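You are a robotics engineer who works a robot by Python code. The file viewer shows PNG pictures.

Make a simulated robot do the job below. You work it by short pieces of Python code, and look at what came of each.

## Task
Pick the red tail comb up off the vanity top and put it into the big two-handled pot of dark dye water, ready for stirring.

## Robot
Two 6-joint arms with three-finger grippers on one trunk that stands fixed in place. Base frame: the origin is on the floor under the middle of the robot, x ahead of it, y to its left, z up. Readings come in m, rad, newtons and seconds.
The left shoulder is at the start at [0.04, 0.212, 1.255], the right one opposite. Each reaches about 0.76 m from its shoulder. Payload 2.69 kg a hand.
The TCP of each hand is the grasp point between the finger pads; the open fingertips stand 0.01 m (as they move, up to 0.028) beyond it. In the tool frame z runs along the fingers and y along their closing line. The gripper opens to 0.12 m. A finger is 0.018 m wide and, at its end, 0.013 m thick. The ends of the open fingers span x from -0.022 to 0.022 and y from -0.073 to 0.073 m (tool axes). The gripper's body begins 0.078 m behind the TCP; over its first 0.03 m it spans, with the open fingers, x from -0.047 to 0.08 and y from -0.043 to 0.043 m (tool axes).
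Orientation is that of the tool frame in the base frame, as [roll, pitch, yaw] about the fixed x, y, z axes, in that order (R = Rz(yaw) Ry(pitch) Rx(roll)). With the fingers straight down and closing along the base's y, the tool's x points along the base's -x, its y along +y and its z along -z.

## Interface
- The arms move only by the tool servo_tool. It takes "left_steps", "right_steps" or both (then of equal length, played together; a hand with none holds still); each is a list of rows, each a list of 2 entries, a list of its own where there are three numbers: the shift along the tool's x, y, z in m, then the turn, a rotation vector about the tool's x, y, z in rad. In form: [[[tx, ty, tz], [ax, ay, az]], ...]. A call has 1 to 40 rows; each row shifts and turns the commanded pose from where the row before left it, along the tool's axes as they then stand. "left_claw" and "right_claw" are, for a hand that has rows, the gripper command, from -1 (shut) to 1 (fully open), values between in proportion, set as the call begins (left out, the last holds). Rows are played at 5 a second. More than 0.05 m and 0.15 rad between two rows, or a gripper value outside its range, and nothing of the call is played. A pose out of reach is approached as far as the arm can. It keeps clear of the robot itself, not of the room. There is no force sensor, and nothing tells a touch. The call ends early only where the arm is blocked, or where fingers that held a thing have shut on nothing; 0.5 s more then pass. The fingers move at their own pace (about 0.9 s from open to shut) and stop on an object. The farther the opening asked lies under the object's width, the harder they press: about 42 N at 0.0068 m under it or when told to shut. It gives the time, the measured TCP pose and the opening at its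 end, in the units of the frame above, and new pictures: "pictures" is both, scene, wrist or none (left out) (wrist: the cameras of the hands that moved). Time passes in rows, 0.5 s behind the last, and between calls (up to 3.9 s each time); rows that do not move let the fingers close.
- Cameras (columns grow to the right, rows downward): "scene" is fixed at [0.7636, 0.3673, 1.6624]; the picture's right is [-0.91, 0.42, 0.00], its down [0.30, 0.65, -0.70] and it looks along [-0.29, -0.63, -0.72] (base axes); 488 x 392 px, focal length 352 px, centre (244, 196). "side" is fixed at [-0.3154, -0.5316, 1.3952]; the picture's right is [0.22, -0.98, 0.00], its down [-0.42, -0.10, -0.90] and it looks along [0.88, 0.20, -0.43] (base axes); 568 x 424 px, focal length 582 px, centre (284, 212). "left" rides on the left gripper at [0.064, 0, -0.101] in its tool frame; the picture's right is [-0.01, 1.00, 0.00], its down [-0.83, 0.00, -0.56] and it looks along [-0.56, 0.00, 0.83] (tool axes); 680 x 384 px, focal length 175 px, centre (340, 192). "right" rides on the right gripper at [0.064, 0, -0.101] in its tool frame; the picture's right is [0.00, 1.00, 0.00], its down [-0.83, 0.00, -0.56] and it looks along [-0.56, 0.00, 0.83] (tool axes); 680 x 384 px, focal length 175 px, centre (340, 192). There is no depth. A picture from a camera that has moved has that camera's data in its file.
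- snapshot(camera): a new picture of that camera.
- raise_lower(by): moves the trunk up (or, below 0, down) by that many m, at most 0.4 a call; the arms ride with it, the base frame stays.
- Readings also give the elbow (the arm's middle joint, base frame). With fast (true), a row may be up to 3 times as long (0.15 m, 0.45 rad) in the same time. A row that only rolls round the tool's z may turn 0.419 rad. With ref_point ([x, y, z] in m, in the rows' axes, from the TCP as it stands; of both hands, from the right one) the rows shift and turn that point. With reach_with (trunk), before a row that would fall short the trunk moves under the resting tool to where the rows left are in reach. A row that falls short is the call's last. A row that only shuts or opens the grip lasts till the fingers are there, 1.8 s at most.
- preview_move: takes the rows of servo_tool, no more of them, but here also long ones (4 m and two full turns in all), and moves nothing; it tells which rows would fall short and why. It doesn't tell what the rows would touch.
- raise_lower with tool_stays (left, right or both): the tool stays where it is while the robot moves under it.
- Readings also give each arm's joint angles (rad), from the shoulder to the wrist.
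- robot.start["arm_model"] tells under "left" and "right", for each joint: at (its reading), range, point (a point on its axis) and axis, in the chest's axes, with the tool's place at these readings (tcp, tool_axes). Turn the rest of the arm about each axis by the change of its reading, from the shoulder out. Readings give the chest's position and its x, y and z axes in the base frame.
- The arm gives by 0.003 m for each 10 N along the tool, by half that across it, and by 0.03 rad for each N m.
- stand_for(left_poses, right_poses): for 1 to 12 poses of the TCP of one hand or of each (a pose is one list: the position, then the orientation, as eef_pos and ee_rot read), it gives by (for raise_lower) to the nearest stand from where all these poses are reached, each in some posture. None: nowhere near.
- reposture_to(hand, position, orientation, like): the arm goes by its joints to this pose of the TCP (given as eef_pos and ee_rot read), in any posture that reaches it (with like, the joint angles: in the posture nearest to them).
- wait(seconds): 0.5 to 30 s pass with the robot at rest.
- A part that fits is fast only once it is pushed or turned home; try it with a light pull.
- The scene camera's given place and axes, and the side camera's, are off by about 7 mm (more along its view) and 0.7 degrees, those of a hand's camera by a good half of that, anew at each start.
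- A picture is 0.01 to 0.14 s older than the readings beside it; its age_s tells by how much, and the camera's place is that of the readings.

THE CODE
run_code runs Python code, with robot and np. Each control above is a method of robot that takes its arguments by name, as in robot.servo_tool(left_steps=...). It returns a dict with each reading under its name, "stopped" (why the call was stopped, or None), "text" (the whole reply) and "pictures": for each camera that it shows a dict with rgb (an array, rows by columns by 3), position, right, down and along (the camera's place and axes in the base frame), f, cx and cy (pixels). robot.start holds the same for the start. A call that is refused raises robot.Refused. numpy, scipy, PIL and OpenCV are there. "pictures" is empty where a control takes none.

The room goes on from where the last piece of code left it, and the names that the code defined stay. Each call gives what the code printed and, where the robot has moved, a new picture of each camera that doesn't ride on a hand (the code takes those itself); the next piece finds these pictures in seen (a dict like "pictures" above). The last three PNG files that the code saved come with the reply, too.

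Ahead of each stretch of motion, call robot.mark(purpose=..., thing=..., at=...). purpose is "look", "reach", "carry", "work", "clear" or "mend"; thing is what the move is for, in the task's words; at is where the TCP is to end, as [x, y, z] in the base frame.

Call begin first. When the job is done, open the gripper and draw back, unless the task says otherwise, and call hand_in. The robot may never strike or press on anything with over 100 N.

Request:
begin()

```text
The code runs in /workdir/runs/start0.
t: 0.0
left_eef_pos: [0.552, 0.2122, 1.028]
left_ee_rot: [-3.141, -0.001, -3.14]
left_width: 0.1203
left_joint angles: [1.199, 0.0, 0.0, 0.805, 0.0, -2.005, 0.0]
left_elbow: [0.3234, 0.2099, 1.1732]
right_eef_pos: [0.2966, -0.3511, 1.1779]
right_ee_rot: [3.141, -0.001, -3.141]
right_width: 0.1201
right_joint angles: [-0.03, 2.395, 0.0, 2.059, -0.82, 1.19, -2.791]
right_elbow: [0.0781, -0.4116, 1.47]
trunk travel left (down, up): [-0.382, 0.116]
chest position: [-0.0001, 0.0008, 1.2537]
chest axes: [[1.0, 0.0, -0.0002], [0.0, 1.0, 0.0001], [0.0002, -0.0001, 1.0]]
at 0 s; pictures: scene, side
```

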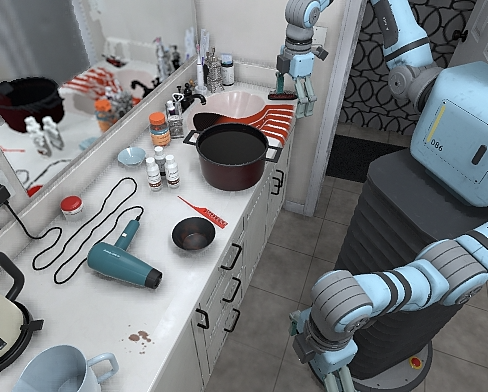

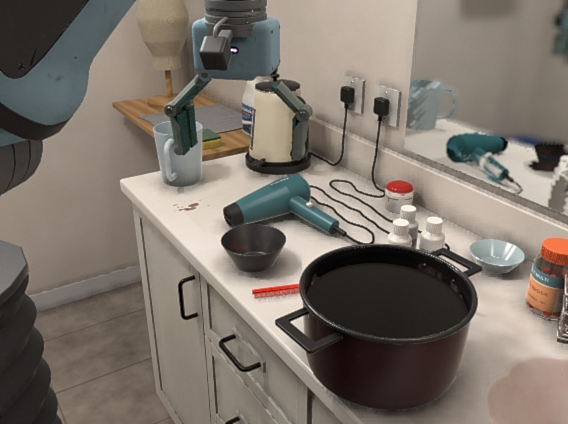

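```python
from PIL import Image
import json
print(robot.start.keys())
print(robot.start['text'])
print(robot.start['arm_model'])
P={}
for c in ['scene','side','left','right']:
    r=robot.snapshot(camera=c)
    p=r['pictures'][c]; P[c]=p
    print(c,{k:v for k,v in p.items() if k!='rgb'})
    Image.fromarray(p['rgb']).save(c+'0.png')
def crop(p,box,s,name):
    im=Image.fromarray(p['rgb']).crop(box); im=im.resize((im.width*s,im.height*s),Image.BICUBIC); im.save(name)
crop(P['scene'],(130,100,310,270),6,'a.png')
crop(P['side'],(200,200,500,424),4,'b.png')
crop(P['left'],(0,0,680,384),2,'c.png')
```

```text
dict_keys(['stopped', 'text', 't', 'left_eef_pos', 'left_ee_rot', 'left_width', 'left_joint angles', 'left_elbow', 'right_eef_pos', 'right_ee_rot', 'right_width', 'right_joint angles', 'right_elbow', 'trunk travel left (down, up)', 'chest position', 'chest axes', 'pictures', 'arm_model'])
t: 0.0
left_eef_pos: [0.552, 0.2122, 1.028]
left_ee_rot: [-3.141, -0.001, -3.14]
left_width: 0.1203
left_joint angles: [1.199, 0.0, 0.0, 0.805, 0.0, -2.005, 0.0]
left_elbow: [0.3234, 0.2099, 1.1732]
right_eef_pos: [0.2966, -0.3511, 1.1779]
right_ee_rot: [3.141, -0.001, -3.141]
right_width: 0.1201
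right_joint angles: [-0.03, 2.395, 0.0, 2.059, -0.82, 1.19, -2.791]
right_elbow: [0.0781, -0.4116, 1.47]
trunk travel left (down, up): [-0.382, 0.116]
chest position: [-0.0001, 0.0008, 1.2537]
chest axes: [[1.0, 0.0, -0.0002], [0.0, 1.0, 0.0001], [0.0002, -0.0001, 1.0]]
{'left': {'at': [1.19939, -0.00017, 0.0, 0.80512, -0.00052, -2.00451, -0.0007], 'range': [[-1.15192, 2.96706], [-0.40143, 2.56563], [0.0, 0.0], [0.03491, 2.51327], [-2.86234, 2.86234], [-2.00713, 2.00713], [-3.00197, 3.00197]], 'point': [[0.0398, 0.1475, 0.0001], [0.0398, 0.2122, 0.0001], [0.1217, 0.2122, -0.0318], [0.323, 0.2121, -0.0804], [0.404, 0.2121, -0.0734], [0.5514, 0.2121, -0.0051], [0.5514, 0.2121, -0.0601]], 'axis': [[0.0, -1.0, 0.0001], [0.3627, 0.0001, 0.9319], [0.0, 0.0, 0.0], [-0.0001, -1.0, 0.0001], [-0.9073, 0.0001, -0.4205], [0.0001, -1.0, -0.0003], [-0.0002, -0.0003, 1.0]], 'slides': [False, False, False, False, False, False, False], 'tcp': [0.5514, 0.2122, -0.2255], 'tool_axes': [[-1.0, 0.0006, -0.0002], [0.0006, 1.0, 0.0003], [0.0002, 0.0003, -1.0]]}, 'right': {'at': [-0.03002, 2.39477, 0.0, 2.05966, -0.81978, 1.19031, -2.79113], 'range': [[-1.15192, 2.96706], [-0.40143, 2.56563], [0.0, 0.0], [0.03491, 2.51327], [-2.86234, 2.86234], [-2.00713, 2.00713], [-3.00197, 3.00197]], 'point': [[0.0398, -0.1473, 0.0001], [0.0398, -0.2119, 0.0001], [0.0417, -0.2717, 0.0646], [0.0739, -0.411, 0.2143], [0.1541, -0.4033, 0.2036], [0.2958, -0.3515, 0.1433], [0.2958, -0.3515, 0.0883]], 'axis': [[0.0, -1.0, 0.0001], [-0.9996, 0.0, 0.0298], [0.0, 0.0, 0.0], [0.0202, 0.7339, 0.6789], [0.8722, 0.319, -0.3708], [-0.3434, 0.9392, 0.0001], [0.0004, 0.0002, -1.0]], 'slides': [False, False, False, False, False, False, False], 'tcp': [0.2959, -0.3514, -0.0771], 'tool_axes': [[-1.0, -0.0001, -0.0004], [-0.0001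, 1.0, 0.0002], [0.0004, 0.0002, -1.0]]}}
scene {'position': array([0.7636, 0.3673, 1.6624]), 'right': array([-0.9097,  0.4152,  0.    ]), 'down': array([ 0.2981,  0.6531, -0.6962]), 'along': array([-0.2891, -0.6333, -0.7179]), 'f': 352.2, 'cx': 244.0, 'cy': 196.0, 'age_s': 0.091}
side {'position': array([-0.3154, -0.5316,  1.3952]), 'right': array([ 0.22  , -0.9755,  0.    ]), 'down': array([-0.4228, -0.0953, -0.9012]), 'along': array([ 0.8791,  0.1983, -0.4334]), 'f': 582.5, 'cx': 284.0, 'cy': 212.0, 'age_s': 0.095}
left {'position': array([0.489 , 0.2126, 1.1294]), 'right': array([4.8e-03, 1.0e+00, 4.0e-04]), 'down': array([ 0.8312, -0.0042,  0.556 ]), 'along': array([ 0.556 , -0.0023, -0.8312]), 'f': 174.9, 'cx': 340.0, 'cy': 192.0, 'age_s': 0.104}
right {'position': array([ 0.2314, -0.352 ,  1.2787]), 'right': array([-5.4e-03,  1.0e+00,  1.0e-04]), 'down': array([0.8303, 0.0045, 0.5573]), 'along': array([ 0.5573,  0.0032, -0.8303]), 'f': 174.9, 'cx': 340.0, 'cy': 192.0, 'age_s': 0.101}
at 0 s; pictures: a.png, b.png, c.png
```

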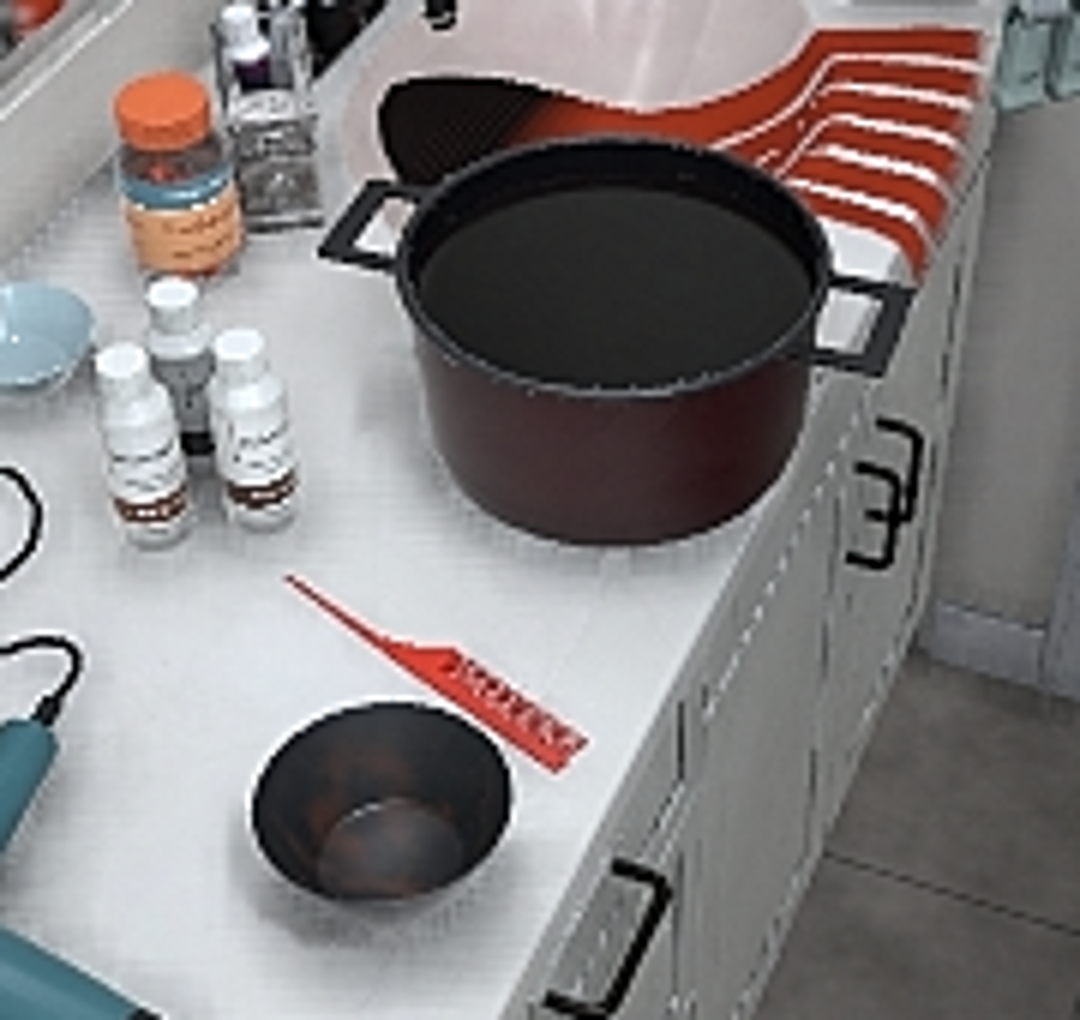

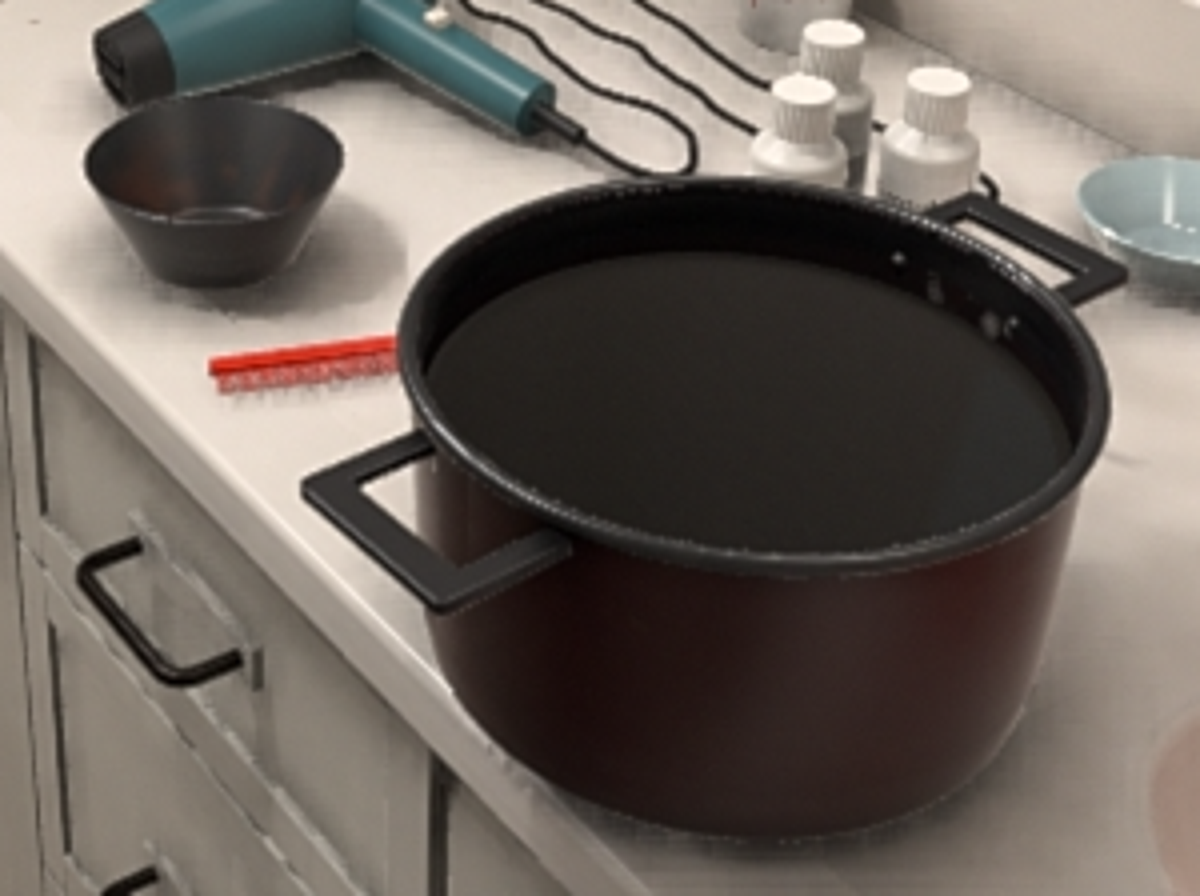

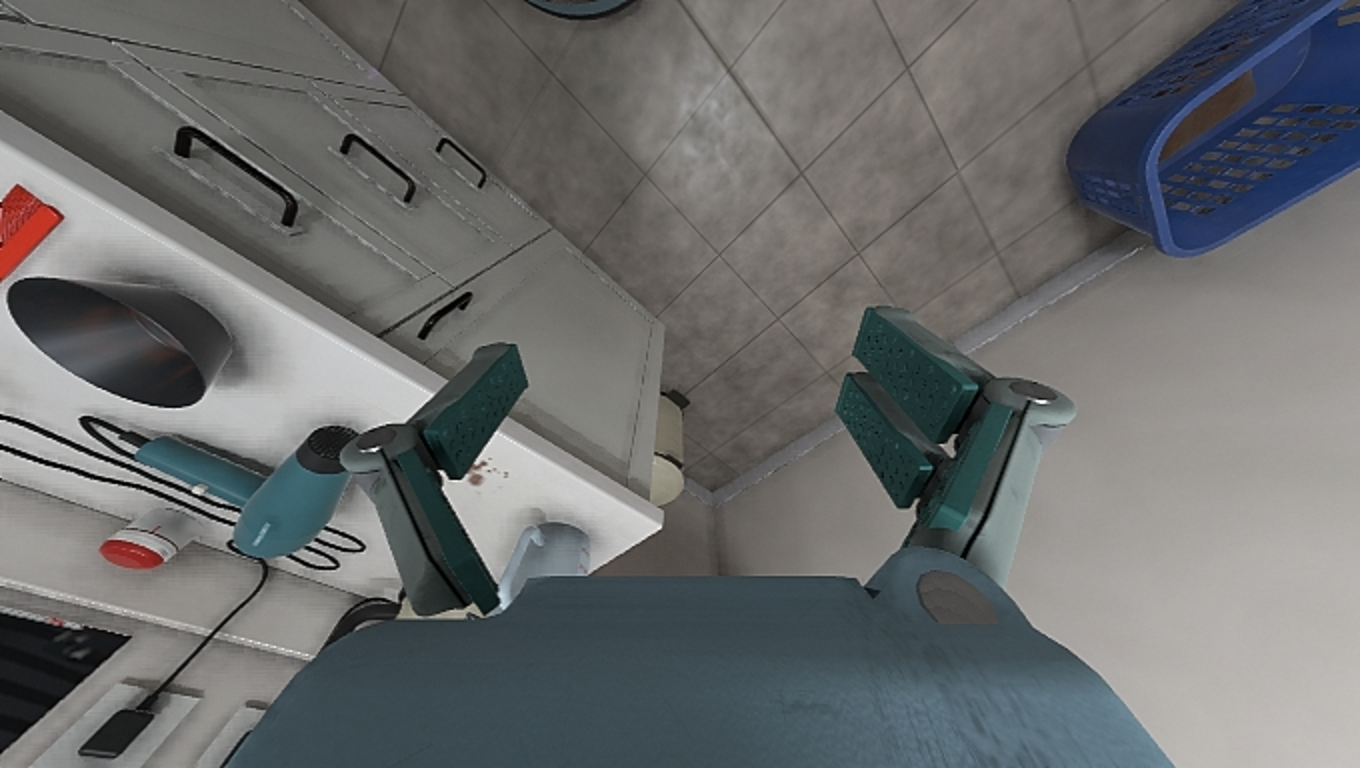

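```python
crop(P['right'],(0,0,680,384),2,'c.png')
def ray(p,u,v):
    d=np.array(p['along'])+np.array(p['right'])*(u-p['cx'])/p['f']+np.array(p['down'])*(v-p['cy'])/p['f']
    return np.array(p['position']),d/np.linalg.norm(d)
def tri(obs):
    A=np.zeros((3,3));b=np.zeros(3);R=[]
    for p,u,v in obs:
        o,d=ray(p,u,v);M=np.eye(3)-np.outer(d,d);A+=M;b+=M@o;R.append((o,M))
    x=np.linalg.solve(A,b)
    return x,[round(float(np.linalg.norm(M@(x-o))),4) for o,M in R]
def onz(p,u,v,z):
    o,d=ray(p,u,v);return o+d*(z-o[2])/d[2]
def proj(p,x):
    q=np.array(x)-p['position'];z=q@p['along']
    return np.array([p['cx']+p['f']*(q@p['right'])/z,p['cy']+p['f']*(q@p['down'])/z])
np.set_printoptions(precision=4,suppress=True)
sc=lambda x,y:(P['scene'],130+x/6,100+y/6)
sd=lambda x,y:(P['side'],200+x/4,200+y/4)
lf=lambda x,y:(P['left'],x/2,y/2)
print('spine end',tri([sc(557,771),sd(210,360),lf(63,216)]))
print('spine end',tri([sc(557,771),sd(210,360)]))
print('tooth end',tri([sc(588,742),sd(219,391),lf(19,185)]))
print('stain',tri([(P['scene'],134,337.5),(P['side'],193,205.5),lf(476,480)]))
print('handle corner',tri([sc(884,372),sd(303,485)]))
print('handle corner',tri([sc(915,288),sd(440,603)]))
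print('handle corner',tri([sc(320,253),sd(975,195)]))
print('handle corner',tri([sc(371,181),sd(1128,268)]))
```

```text
spine end (array([ 0.5345, -0.283 ,  0.8159]), [0.0053, 0.0017, 0.0054])
spine end (array([ 0.5383, -0.2815,  0.8124]), [0.001, 0.001])
tooth end (array([ 0.5123, -0.2937,  0.8163]), [0.0055, 0.0025, 0.0057])
stain (array([ 0.8542, -0.0548,  0.8154]), [0.0072, 0.0071, 0.0054])
handle corner (array([ 0.3058, -0.3791,  0.9245]), [0.0012, 0.0012])
handle corner (array([ 0.2557, -0.4352,  0.9249]), [0.0009, 0.0009])
handle corner (array([ 0.5502, -0.6017,  0.9284]), [0.0021, 0.0021])
handle corner (array([ 0.5016, -0.6571,  0.9289]), [0.0031, 0.0031])
at 0 s; pictures: c.png
```

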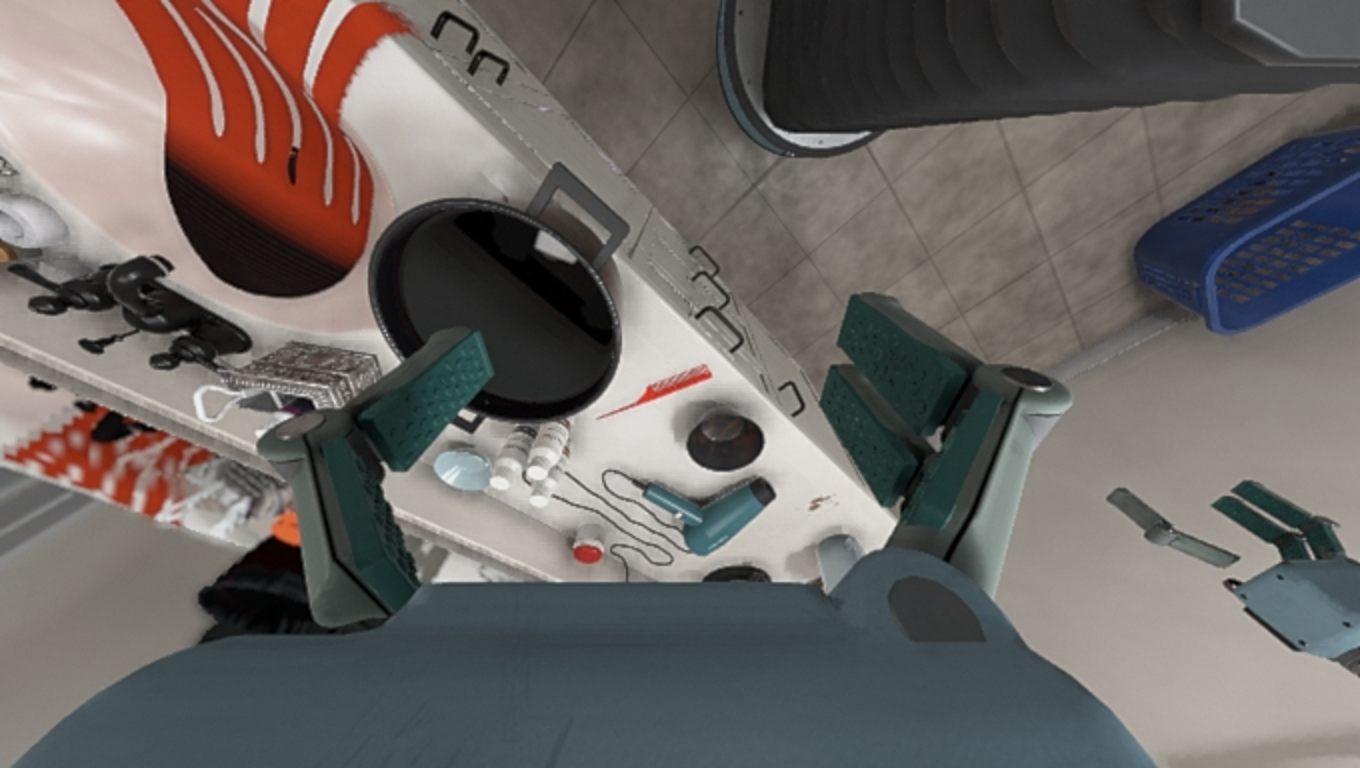

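```python
crop(P['right'],(270,160,400,250),10,'a.png')
crop(P['right'],(170,70,330,230),7,'b.png')
crop(P['scene'],(165,185,240,260),14,'c.png')
```

```text
at 0 s; pictures: a.png, b.png, c.png
```

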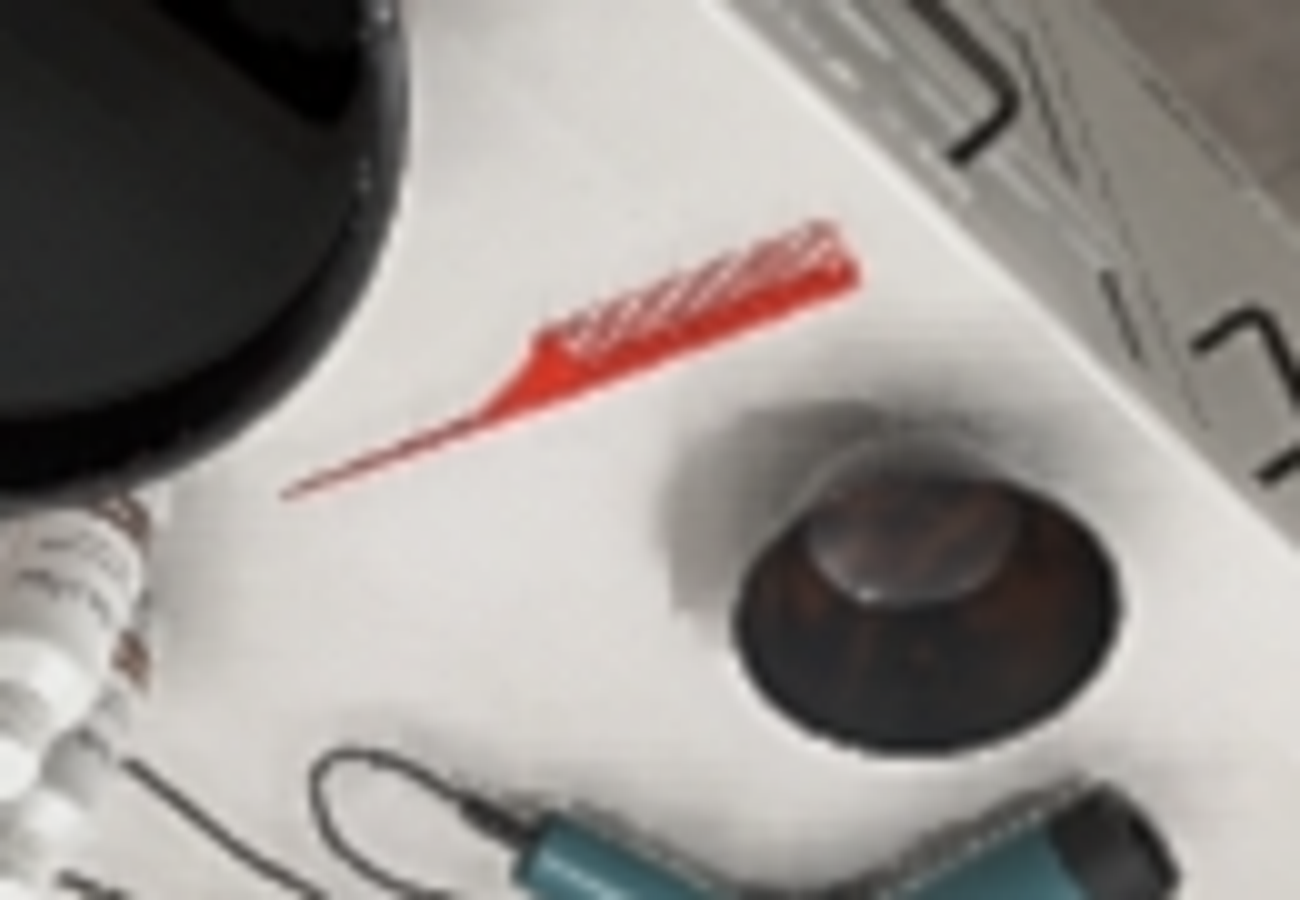

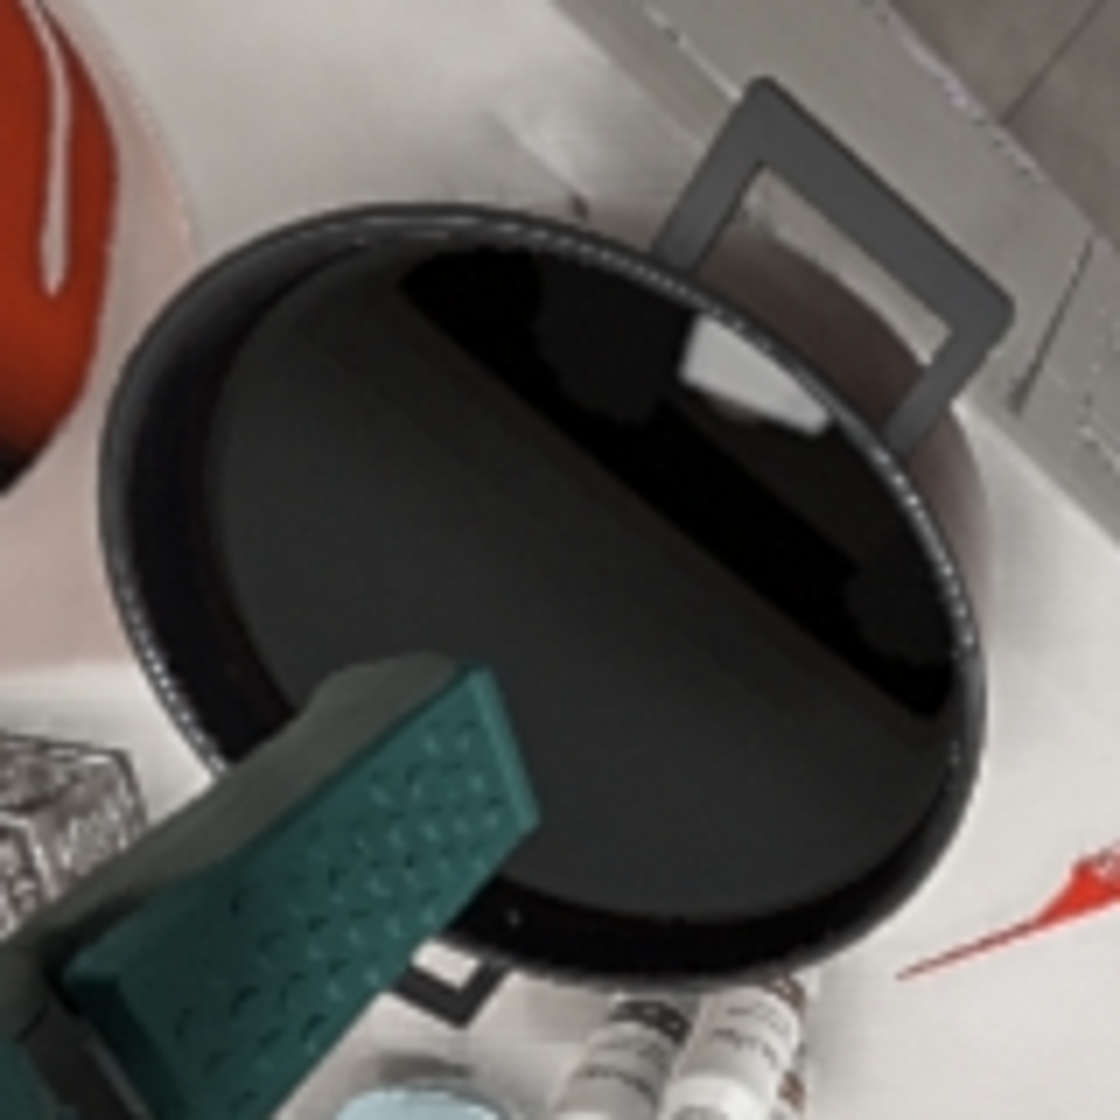

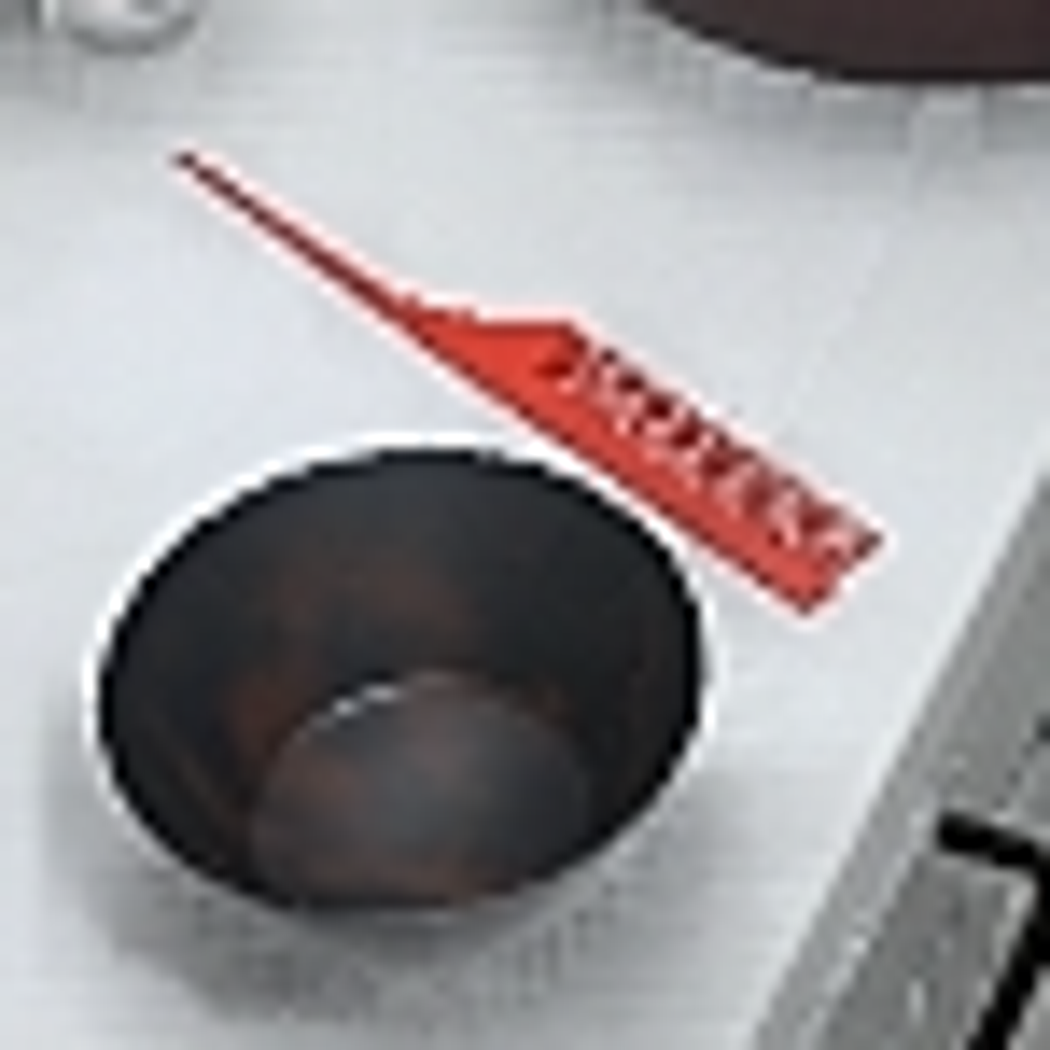

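```python
from scipy.optimize import least_squares
from scipy.spatial.transform import Rotation as Rot
ra=lambda x,y:(P['right'],270+x/10,160+y/10)
rb=lambda x,y:(P['right'],170+x/7,70+y/7)
rf=lambda x,y:(P['right'],x/2,y/2)
s2=lambda x,y:(P['scene'],165+x/14,185+y/14)
pts={
'spine':[s2(808,615),sd(210,360),lf(63,216),ra(863,284)],
'tooth':[s2(885,540),sd(219,391),lf(19,185),ra(830,217)],
'tip':[s2(172,152),ra(278,498)],
'shoulder':[s2(570,320),ra(540,330)],
'h1':[sc(884,372),sd(303,485),rb(1019,305)],
'h2':[sc(915,288),sd(440,603),rb(762,72)],
'h3':[sc(320,253),sd(975,195),rb(463,1030)],
'h4':[sc(371,181),sd(1128,268)],
'stain':[(P['scene'],134,337.5),(P['side'],193,205.5),lf(476,480),rf(815,507)],
'corner':[(P['side'],120.5,180),lf(663,516)],
'redlid':[(P['scene'],71,203),(P['side'],400,186),lf(130,553),rf(588,553)],
}
for k,o in pts.items(): print(k,tri(o))
names=list(P)
def cam(p,e):
    R=Rot.from_rotvec(e[3:]).as_matrix();q=dict(p)
    q['position']=p['position']+e[:3]
    for k in['right','down','along']:q[k]=R@p[k]
    return q
def idx(p): return [i for i,n in enumerate(names) if P[n] is p][0]
def res(x):
    C=[cam(P[n],x[6*i:6*i+6]) for i,n in enumerate(names)]
    r=[]
    for j,(k,o) in enumerate(pts.items()):
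        X=x[24+3*j:27+3*j]
        for p,u,v in o: r+=list((proj(C[idx(p)],X)-[u,v])/0.6)
    for i,n in enumerate(names):
        s=1 if i<2 else .55
        r+=list(x[6*i:6*i+3]/(.005*s))+list(x[6*i+3:6*i+6]/(.008*s))
    return np.array(r)
x0=np.concatenate([np.zeros(24)]+[tri(o)[0] for o in pts.values()])
S=least_squares(res,x0);cov=np.linalg.inv(S.jac.T@S.jac)
print(S.cost,S.x[:24].reshape(4,6))
X={k:S.x[24+3*j:27+3*j] for j,k in enumerate(pts)}
for j,k in enumerate(pts):print(k,X[k],np.sqrt(np.diag(cov))[24+3*j:27+3*j])
C={n:cam(P[n],S.x[6*i:6*i+6]) for i,n in enumerate(names)}
def fitcirc(obs,x0):
    def r(x): return [np.linalg.norm(onz(C[names[idx(p)]],u,v,x[2])[:2]-x[:2])-x[3] for p,u,v in obs]
    s=least_squares(r,x0);return s.x,np.abs(s.fun).max()
print('pot rim outer',fitcirc([rb(99,500),rb(420,202),rb(987,690),rb(720,990),rb(160,330),rb(900,915),sd(398,340),sd(1112,400),sd(700,174),sd(800,575),sc(395,260),sc(834,265),sc(620,137),sc(620,402)],[.4,-.52,.94,.12]))
print('water',fitcirc([rb(213,490),rb(700,918),rb(880,850),rb(260,330),sd(700,252),sd(500,298),sd(950,312),sd(1050,400),sc(620,186),sc(470,228),sc(780,235)],[.4,-.52,.91,.12]))
print('bowl rim',fitcirc([s2(97,710),s2(705,670),s2(430,447),s2(370,916),ra(732,620),ra(1123,605),ra(920,757),sd(85,162),sd(344,155),sd(215,95),sd(215,224),lf(7,298),lf(170,407)],[.65,-.27,.87,.06]))
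```

```text
spine (array([ 0.534 , -0.2892,  0.8117]), [0.0075, 0.0079, 0.005, 0.0095])
tooth (array([ 0.5104, -0.3007,  0.8123]), [0.007, 0.0086, 0.0046, 0.0101])
tip (array([ 0.6249, -0.4949,  0.7998]), [0.0049, 0.0049])
shoulder (array([ 0.5551, -0.4009,  0.7987]), [0.0031, 0.0031])
h1 (array([ 0.2983, -0.3877,  0.9239]), [0.0074, 0.0087, 0.0114])
h2 (array([ 0.247 , -0.444 ,  0.9265]), [0.0095, 0.0086, 0.0133])
h3 (array([ 0.5459, -0.6097,  0.9305]), [0.0088, 0.0073, 0.0136])
h4 (array([ 0.5016, -0.6571,  0.9289]), [0.0031, 0.0031])
stain (array([ 0.8562, -0.0579,  0.8123]), [0.0053, 0.0106, 0.0042, 0.006])
corner (array([0.9371, 0.1837, 0.8166]), [0.0064, 0.0064])
redlid (array([ 0.9383, -0.5301,  0.8673]), [0.0035, 0.0105, 0.0037, 0.0112])
25.462783512899755 [[-0.0004  0.0007  0.0027 -0.0073  0.0156  0.0064]
 [-0.0011 -0.0051  0.0035 -0.008   0.0044 -0.0053]
 [-0.002  -0.0004  0.0018 -0.0004 -0.0053 -0.0064]
 [ 0.0025  0.0018 -0.0036  0.0013 -0.0005  0.0008]]
spine [ 0.5282 -0.2968  0.8147] [0.0025 0.0028 0.0031]
tooth [ 0.5053 -0.3077  0.8153] [0.0025 0.0028 0.0031]
tip [ 0.6157 -0.4903  0.8161] [0.0034 0.0038 0.0044]
shoulder [ 0.5463 -0.3985  0.8166] [0.0031 0.0033 0.0042]
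h1 [ 0.2934 -0.3942  0.9324] [0.0024 0.0026 0.003 ]
h2 [ 0.2426 -0.4497  0.9346] [0.0024 0.0027 0.003 ]
h3 [ 0.5419 -0.6162  0.9336] [0.0032 0.0034 0.0033]
h4 [ 0.4933 -0.6711  0.9351] [0.0034 0.0036 0.0035]
stain [ 0.8509 -0.0655  0.8121] [0.0036 0.0028 0.0038]
corner [0.9621 0.1792 0.8002] [0.0077 0.0032 0.0059]
redlid [ 0.9346 -0.5369  0.8683] [0.0042 0.0039 0.0038]
pot rim outer (array([ 0.3938, -0.5327,  0.9423,  0.1243]), np.float64(0.002029568665971329))
water (array([ 0.3921, -0.533 ,  0.9142,  0.1135]), np.float64(0.002407264753911148))
bowl rim (array([ 0.6243, -0.2748,  0.8652,  0.0626]), np.float64(0.001977974736769486))
at 0 s; pictures: none, as the robot has not moved
```

```python
M=robot.start['arm_model']['right']
def fk(q,chest=np.array([0,0.0008,1.2537]),allp=False):
    R=np.eye(3);t=np.zeros(3);ps=[]
    for i in range(7):
        p=np.array(M['point'][i]);ps.append(R@p+t+chest)
        ax=np.array(M['axis'][i])
        if np.linalg.norm(ax)<.5: continue
        Ri=Rot.from_rotvec(ax/np.linalg.norm(ax)*(q[i]-M['at'][i])).as_matrix()
        t=t+R@(p-Ri@p);R=R@Ri
    T=R@np.array(M['tcp'])+t+chest;Rt=R@np.array(M['tool_axes']).T
    return (T,Rt,ps) if allp else (T,Rt)
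J=[0,1,3,4,5,6];rng=np.array(M['range'])[J]
def ik(pos,R,q0,chest):
    def r(x):
        q=np.zeros(7);q[J]=x;T,Rt=fk(q,chest)
        return np.concatenate([T-pos,.3*Rot.from_matrix(Rt@R.T).as_rotvec()])
    s=least_squares(r,np.clip(np.array(q0)[J],rng[:,0]+1e-4,rng[:,1]-1e-4),bounds=(rng[:,0],rng[:,1]))
    q=np.zeros(7);q[J]=s.x;return q,np.linalg.norm(s.fun)
def Rtool(psi,th=0):
    a=np.array([np.cos(psi),np.sin(psi),0]);Z=np.array([0,0,1.])
    x=np.cos(th)*a+np.sin(th)*Z; z=-np.cos(th)*Z+np.sin(th)*a
    return np.column_stack([x,np.cross(z,x),z])
a=X['spine']-X['tip'];a[2]=0;print(np.linalg.norm(a));a/=np.linalg.norm(a);psi=np.arctan2(a[1],a[0]);print(np.degrees(psi))
g=(X['spine']+X['tooth'])/2-.026*a;g[2]=.84
pc=np.array([.3935,-.533,0])
for dz in [-.08,-.12,-.16]:
    ch=np.array([0,.0008,1.2537+dz]);print('trunk',dz)
    q=np.array(M['at']);p0,R0=fk(q,ch)
    for f in np.linspace(0,1,6)[1:]:
        q,e=ik(p0+(g+[0,0,.1]-p0)*f,Rtool(np.pi+(psi-np.pi)*f),q,ch);print(' ',q,round(e,4))
    q,e=ik(g,Rtool(psi),q,ch);print(' grasp',q,round(e,4),fk(q,ch,True)[2][3])
    q,e=ik(g+[0,0,.17],Rtool(psi),q,ch);print(' lift',q,round(e,4))
    for ps in [100,85,70,55]:
        R=Rtool(np.radians(ps),np.radians(38));b=np.array([np.cos(np.radians(ps)),np.sin(np.radians(ps)),0])
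        t=pc+.105*b+[0,0,.938]-.028*R[:,2]
        q2,e=ik(t,R,q,ch);print(' rel',ps,q2,round(e,4),fk(q2,ch,True)[2][3])
crop(P['side'],(140,0,340,170),6,'a.png')
crop(P['right'],(110,130,560,330),3,'b.png')
```

```text
0.21234279733979297
114.33522077437927
trunk -0.08
  [-0.2761  2.5253  0.      1.9398 -0.7199  1.0035 -2.6627] 0.0
  [-0.4635  2.5656  0.      1.8098 -0.6393  0.8905 -2.5345] 0.0147
  [-0.6173  2.5656  0.      1.6837 -0.5538  0.8035 -2.4215] 0.0395
  [-0.7587  2.5656  0.      1.5559 -0.4316  0.7333 -2.3333] 0.0673
  [-0.8899  2.5656  0.      1.4291 -0.2781  0.682  -2.2644] 0.0981
 grasp [-1.1267  2.5656  0.      1.382  -0.0972  0.5031 -2.4503] 0.1073 [ 0.2737 -0.3707  1.2545]
 lift [-0.7409  2.5656  0.      1.4205 -0.3229  0.83   -2.215 ] 0.0997
 rel 100 [-1.1519  2.2762  0.      0.7981  0.0748  1.5872 -2.4955] 0.0055 [ 0.2247 -0.4343  1.2259]
 rel 85 [-1.1354  2.2525  0.      0.8222  0.1676  1.4764 -2.3015] 0.0 [ 0.2189 -0.4387  1.2266]
 rel 70 [-1.0441  2.2076  0.      0.9402  0.1803  1.2804 -2.0969] 0.0 [ 0.2044 -0.4468  1.2375]
 rel 55 [-0.9522  2.1621  0.      1.0555  0.1612  1.0656 -1.8881] 0.0 [ 0.1889 -0.4545  1.246 ]
trunk -0.12
  [-0.2609  2.5345  0.      1.9266 -0.7001  1.026  -2.678 ] 0.0
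  [-0.4254  2.5656  0.      1.795  -0.6224  0.9371 -2.5509] 0.0168
  [-0.5615  2.5656  0.      1.6704 -0.5419  0.8676 -2.4315] 0.0415
  [-0.6866  2.5656  0.      1.5477 -0.436   0.81   -2.326 ] 0.0688
  [-0.8026  2.5656  0.      1.4284 -0.3094  0.7653 -2.2304] 0.0982
 grasp [-1.0295  2.5656  0.      1.4091 -0.1912  0.5678 -2.355 ] 0.102 [ 0.2647 -0.3707  1.2368]
 lift [-0.6642  2.5656  0.      1.4005 -0.3313  0.9178 -2.2048] 0.1036
 rel 100 [-1.0929  2.2872  0.      0.7315  0.0536  1.7004 -2.4499] 0.0 [ 0.2234 -0.4322  1.1978]
 rel 85 [-1.0055  2.2444  0.      0.8416  0.0882  1.5291 -2.2247] 0.0 [ 0.209  -0.4402  1.2084]
 rel 70 [-0.9105  2.1986  0.      0.957   0.0858  1.331  -2.0038] 0.0 [ 0.1928 -0.4483  1.2176]
 rel 55 [-0.8144  2.1519  0.      1.0706  0.0438  1.1168 -1.7742] 0.0 [ 0.1758 -0.4561  1.2241]
trunk -0.16
  [-0.2467  2.5441  0.      1.9124 -0.6806  1.0488 -2.6933] 0.0
  [-0.3891  2.5656  0.      1.7777 -0.606   0.9837 -2.5674] 0.0193
  [-0.5089  2.5656  0.      1.6521 -0.5285  0.9317 -2.4439] 0.0445
  [-0.619   2.5656  0.      1.5315 -0.4339  0.8877 -2.3262] 0.0716
  [-0.7211  2.5656  0.      1.4165 -0.3259  0.8518 -2.2115] 0.1005
 grasp [-0.9354  2.5656  0.      1.4252 -0.2552  0.6422 -2.2886] 0.0988 [ 0.2541 -0.3707  1.2175]
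 lift [-0.5946  2.5656  0.      1.3701 -0.3315  1.0062 -2.2035] 0.1096
 rel 100 [-1.      2.2945  0.      0.7085  0.0153  1.7829 -2.3947] 0.0 [ 0.2181 -0.4307  1.1754]
 rel 85 [-0.9074  2.2524  0.      0.8223  0.0424  1.6058 -2.1576] 0.0 [ 0.2023 -0.4387  1.1858]
 rel 70 [-0.8079  2.2076  0.      0.9403  0.0289  1.4042 -1.9254] 0.0 [ 0.1849 -0.4468  1.1943]
 rel 55 [-0.708   2.162   0.      1.0556 -0.0273  1.1899 -1.6835] 0.0 [ 0.1671 -0.4545  1.1999]
at 0 s; pictures: a.png, b.png
```

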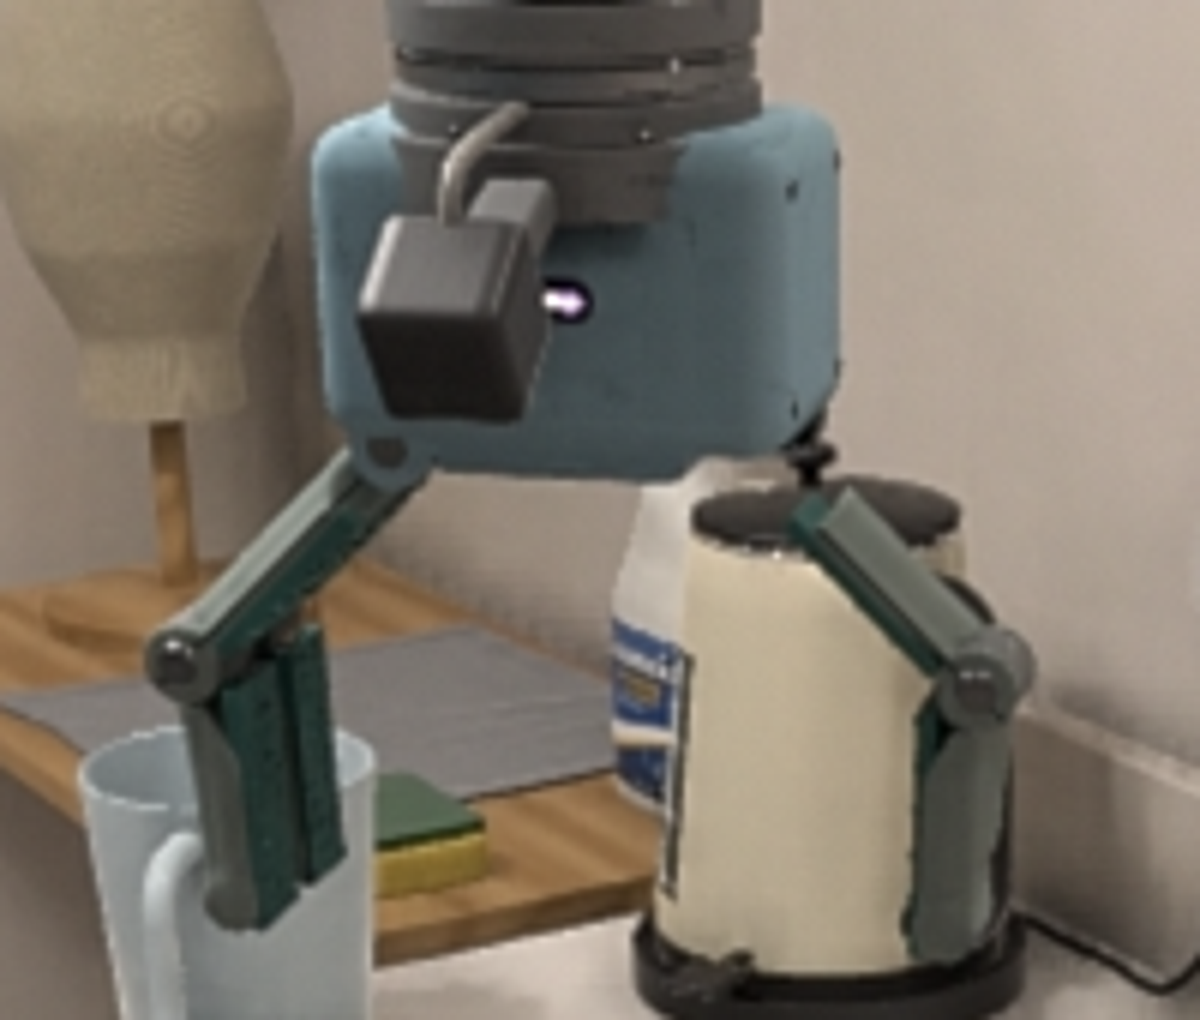

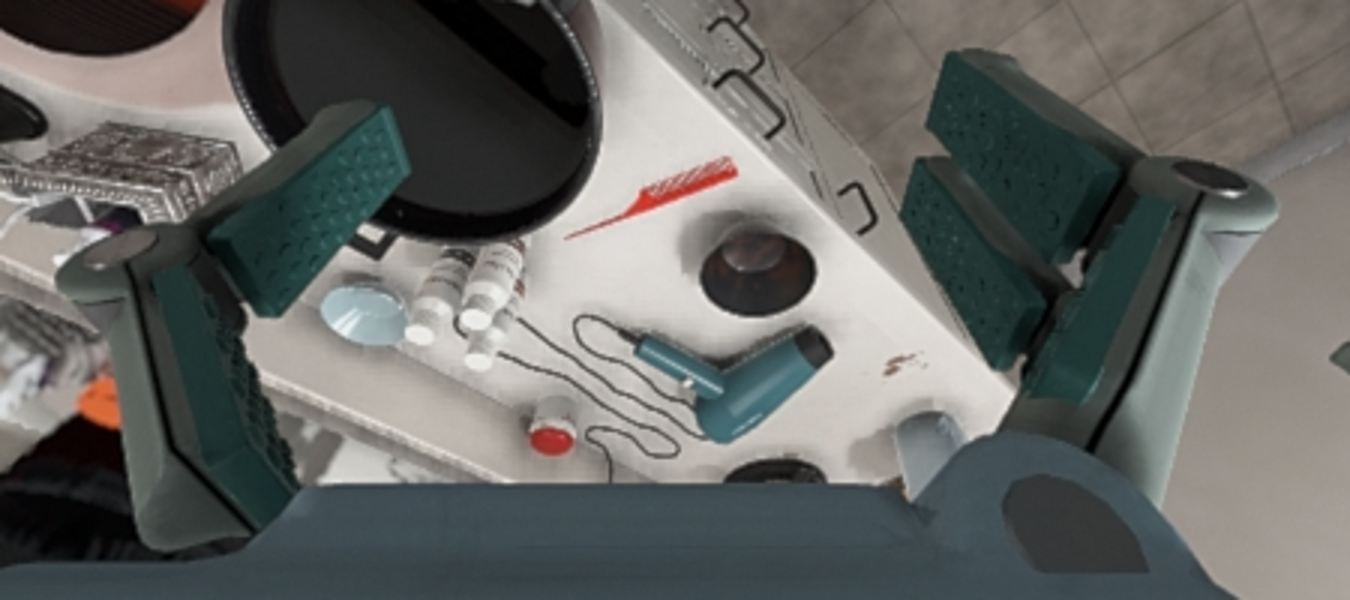

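```python
rs=np.random.RandomState(0)
def allik(pos,R,ch,n=40):
    out=[]
    for _ in range(n):
        q0=np.zeros(7);q0[J]=rs.uniform(rng[:,0],rng[:,1])
        q,e=ik(pos,R,q0,ch)
        if e<1e-3 and not any(np.abs(q-o).max()<.05 for o in out): out.append(q)
    return out
for dz in [0,-.06,-.12,-.2]:
    ch=np.array([0,.0008,1.2537+dz]);print('trunk',dz)
    for nm,pos,R in [('grasp',g,Rtool(psi)),('above',g+[0,0,.14],Rtool(psi))]:
        for q in allik(pos,R,ch,15): print(' ',nm,q,fk(q,ch,True)[2][3])
    for ps in [85,60]:
        R=Rtool(np.radians(ps),np.radians(38));b=np.array([np.cos(np.radians(ps)),np.sin(np.radians(ps)),0])
        t=pc+.105*b+[0,0,.938]-.028*R[:,2]
        for q in allik(t,R,ch,15): print('  rel',ps,q,fk(q,ch,True)[2][3])
eul=lambda R:Rot.from_matrix(R).as_euler('xyz')
print(robot.stand_for(right_poses=[list(g)+list(eul(Rtool(psi))),list(t)+list(eul(R))])['text'])
```

```text
trunk 0
  above [ 1.0471  0.2505  0.      0.8994  0.1342 -1.9574  0.9789] [ 0.2996 -0.2838  1.1358]
  rel 85 [ 0.8268  0.8294  0.      0.6412 -2.0133  1.9578 -1.9741] [ 0.2042 -0.4273  1.1402]
  rel 85 [ 0.8264  0.8294  0.      0.6414  1.1285 -1.9579  1.1676] [ 0.2042 -0.4273  1.1401]
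  rel 60 [ 0.6325  0.8941  0.      0.8843  1.3554 -1.6786  1.657 ] [ 0.1707 -0.4396  1.1222]
  rel 60 [ 0.6328  0.8942  0.      0.8842 -1.7862  1.6786 -1.4846] [ 0.1707 -0.4396  1.1222]
trunk -0.06
  grasp [ 0.9761  0.2355  0.      0.7109  0.1321 -1.6992  0.9669] [ 0.2914 -0.2795  1.0571]
  rel 60 [ 0.7     0.9527  0.      0.9985 -1.7481  1.7853 -1.3462] [ 0.1704 -0.45    1.0818]
  rel 60 [-1.061   2.189   0.      0.9979  0.2402  1.1237 -2.0167] [ 0.2016 -0.45    1.2526]
  rel 60 [ 0.6996  0.9527  0.      0.9986  1.3935 -1.7853  1.7953] [ 0.1704 -0.45    1.0817]
trunk -0.12
  grasp [ 1.02    0.2478  0.      0.8708  0.1361 -1.902   0.9782] [ 0.2965 -0.283   1.0087]
  rel 85 [-1.0055  2.2444  0.      0.8416  0.0882  1.5291 -2.2247] [ 0.209  -0.4402  1.2084]
  rel 60 [-0.8462  2.1674  0.      1.0333  0.0626  1.1893 -1.8528] [ 0.1814 -0.4536  1.2223]
  rel 60 [ 0.8451  0.9744  0.      1.0338 -1.765   1.918  -1.2472] [ 0.1814 -0.4536  1.0453]
  rel 60 [ 0.8448  0.9743  0.      1.0338  1.3765 -1.918   1.8944] [ 0.1814 -0.4536  1.0453]
trunk -0.2
  rel 85 [-0.845   2.2757  0.      0.7606  0.0298  1.7054 -2.1033] [ 0.2002 -0.4344  1.1592]
  rel 60 [-0.6694  2.2049  0.      0.9698 -0.0288  1.3526 -1.7016] [ 0.1693 -0.4472  1.1728]
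by: None
at 0 s; pictures: scene, side
```

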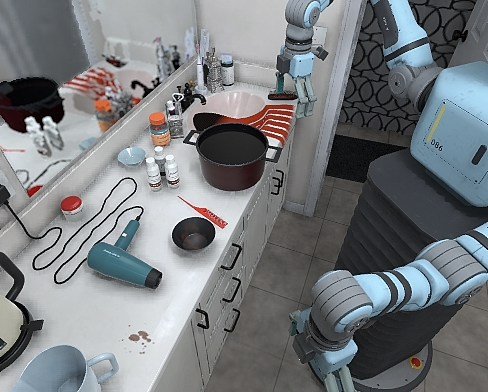

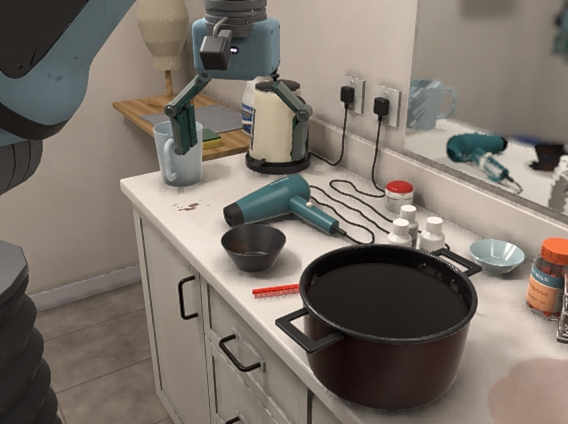

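```python
pose=lambda p,R:[float(v) for v in list(p)+list(eul(R))]
print('grasp',robot.stand_for(right_poses=[pose(g,Rtool(psi))])['text'])
for h in [.06,.1,.14]:
    print('above',h,robot.stand_for(right_poses=[pose(g+[0,0,h],Rtool(psi))])['text'],'| both',robot.stand_for(right_poses=[pose(g,Rtool(psi)),pose(g+[0,0,h],Rtool(psi))])['text'])
def relpose(ps,th=38):
    R=Rtool(np.radians(ps),np.radians(th));b=np.array([np.cos(np.radians(ps)),np.sin(np.radians(ps)),0])
    return pc+.105*b+[0,0,.938]-.028*R[:,2],R
ch=np.array([0,.0008,1.2537-.04])
for ps in [80,70,60,45,30,10]:
    t,R=relpose(ps)
    print(ps,robot.stand_for(right_poses=[pose(t,R)])['text'],'| both',robot.stand_for(right_poses=[pose(g,Rtool(psi)),pose(t,R)])['text'],ik(t,R,[.7,.95,0,1,1.39,-1.78,1.8],ch))
q0=np.array(M['at']);q1=np.array([1.0471,0.2505,0,0.8994,0.1342,-1.9574,0.9789])
for f in np.linspace(0,1,11):
    T,Rt,ps=fk(q0+(q1-q0)*f,allp=True);print(round(f,1),T,Rt[:,2],ps[3],ps[5])
```

```text
grasp by: None
above 0.06 by: -0.1 | both by: None
above 0.1 by: None | both by: None
above 0.14 by: 0.0 | both by: None
80 by: -0.1 | both by: None (array([ 0.8085,  0.8799,  0.    ,  0.8041,  1.2443, -1.99  ,  1.3834]), np.float64(3.3466488776033347e-12))
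70 by: -0.1 | both by: None (array([ 0.7379,  0.9083,  0.    ,  0.8885,  1.3296, -1.8728,  1.5728]), np.float64(1.3613271194538229e-10))
60 by: -0.1 | both by: None (array([ 0.6683,  0.9366,  0.    ,  0.9703,  1.3862, -1.7474,  1.754 ]), np.float64(2.1571960702617055e-09))
45 by: -0.1 | both by: None (array([ 0.5695,  0.9773,  0.    ,  1.0857,  1.4177, -1.5568,  2.0228]), np.float64(3.511094881128891e-12))
30 by: -0.1 | both by: None (array([ 0.4836,  1.0121,  0.    ,  1.1896,  1.3826, -1.3827,  2.3041]), np.float64(5.386746987620016e-12))
10 by: -0.1 | both by: None (array([ 0.401 ,  1.0407,  0.    ,  1.3051,  1.2288, -1.2186,  2.7174]), np.float64(2.0149464497835315e-14))
0.0 [ 0.2959 -0.3506  1.1766] [ 0.0004  0.0002 -1.    ] [ 0.0739 -0.4102  1.468 ] [ 0.2958 -0.3507  1.397 ]
0.1 [ 0.3887 -0.3266  1.2247] [ 0.4525  0.339  -0.8248] [ 0.0544 -0.4514  1.4233] [ 0.2889 -0.4013  1.4064]
0.2 [ 0.458  -0.3486  1.3146] [ 0.7957  0.462  -0.3917] [ 0.0462 -0.4816  1.3698] [ 0.2826 -0.4504  1.4009]
0.3 [ 0.4896 -0.4239  1.4012] [0.9442 0.3159 0.0932] [ 0.0511 -0.4994  1.3123] [ 0.2815 -0.4935  1.3807]
0.4 [ 0.4902 -0.5344  1.4399] [ 0.9088 -0.0383  0.4155] [ 0.0692 -0.5041  1.2555] [ 0.2899 -0.5259  1.3483]
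0.5 [ 0.4805 -0.6429  1.407 ] [ 0.7713 -0.4529  0.4472] [ 0.0991 -0.4952  1.2044] [ 0.3105 -0.5431  1.3085]
0.6 [ 0.4813 -0.7085  1.31  ] [ 0.6236 -0.7571  0.1947] [ 0.138  -0.4734  1.1631] [ 0.3438 -0.5417  1.2672]
0.7 [ 0.5001 -0.7024  1.1821] [ 0.51   -0.8313 -0.221 ] [ 0.1822 -0.4396  1.1346] [ 0.3877 -0.5192  1.2309]
0.8 [ 0.5273 -0.6199  1.0658] [ 0.4069 -0.658  -0.6336] [ 0.227  -0.3953  1.1207] [ 0.4375 -0.4749  1.2054]
0.9 [ 0.5423 -0.4819  0.9941] [ 0.2519 -0.3282 -0.9104] [ 0.2677 -0.3425  1.1216] [ 0.4867 -0.4095  1.1948]
1.0 [ 0.5274 -0.326   0.98  ] [-0.  0. -1.] [ 0.2996 -0.2838  1.1358] [ 0.5273 -0.326   1.2004]
at 0 s; pictures: scene, side
```

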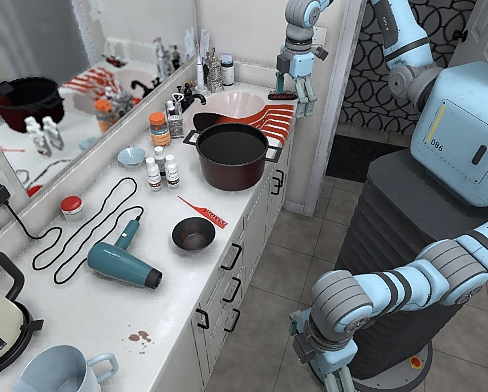

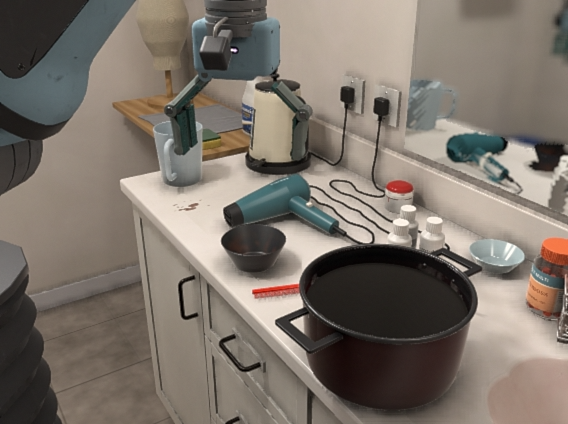

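```python
for h in [-.02,0,.01,.02,.03,.04,.05,.08,.12]:
    p=g+[0,0,h]
    print(h,robot.stand_for(right_poses=[pose(p,Rtool(psi))])['text'],'| flipped',robot.stand_for(right_poses=[pose(p,Rtool(psi+np.pi))])['text'],'| mirror left',robot.stand_for(left_poses=[pose(p*[1,-1,1],Rtool(-psi))])['text'])
def rows_from(p0,R0,poses):
    rows=[]
    for p,R in poses:
        rows.append([[float(v) for v in R0.T@(p-p0)],[float(v) for v in Rot.from_matrix(R0.T@R).as_rotvec()]]);p0,R0=p,R
    return rows
cur=lambda r:(np.array(r['right_eef_pos']),Rot.from_euler('xyz',r['right_ee_rot']).as_matrix())
p0,R0=cur(robot.start)
print(robot.preview_move(right_steps=rows_from(p0,R0,[(g+[0,0,.1],Rtool(psi))]))['text'])
print(robot.preview_move(right_steps=rows_from(p0,R0,[(g,Rtool(psi))]))['text'])
```

```text
-0.02 by: None | flipped by: None | mirror left by: None
0 by: None | flipped by: None | mirror left by: None
0.01 by: -0.1 | flipped by: -0.1 | mirror left by: -0.1
0.02 by: -0.1 | flipped by: -0.1 | mirror left by: -0.1
0.03 by: -0.1 | flipped by: -0.1 | mirror left by: -0.1
0.04 by: -0.1 | flipped by: -0.1 | mirror left by: -0.1
0.05 by: -0.1 | flipped by: -0.1 | mirror left by: -0.1
0.08 by: None | flipped by: None | mirror left by: None
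0.12 by: 0.0 | flipped by: 0.0 | mirror left by: 0.0
right hand would fall short: row 1 (row 1: joint 2 at its end (1 is at the shoulder); short by 0.229 m and 0.785 rad; another posture of the arm reaches the last pose; with reach_with the robot looks for a place from which the rows are in reach)
right hand would fall short: row 1 (row 1: joint 2 at its end (1 is at the shoulder); short by 0.275 m and 0.768 rad; the last pose is in reach with the trunk moved by -0.05 m; with reach_with the robot looks for a place from which the rows are in reach)
at 0 s; pictures: scene, side
```

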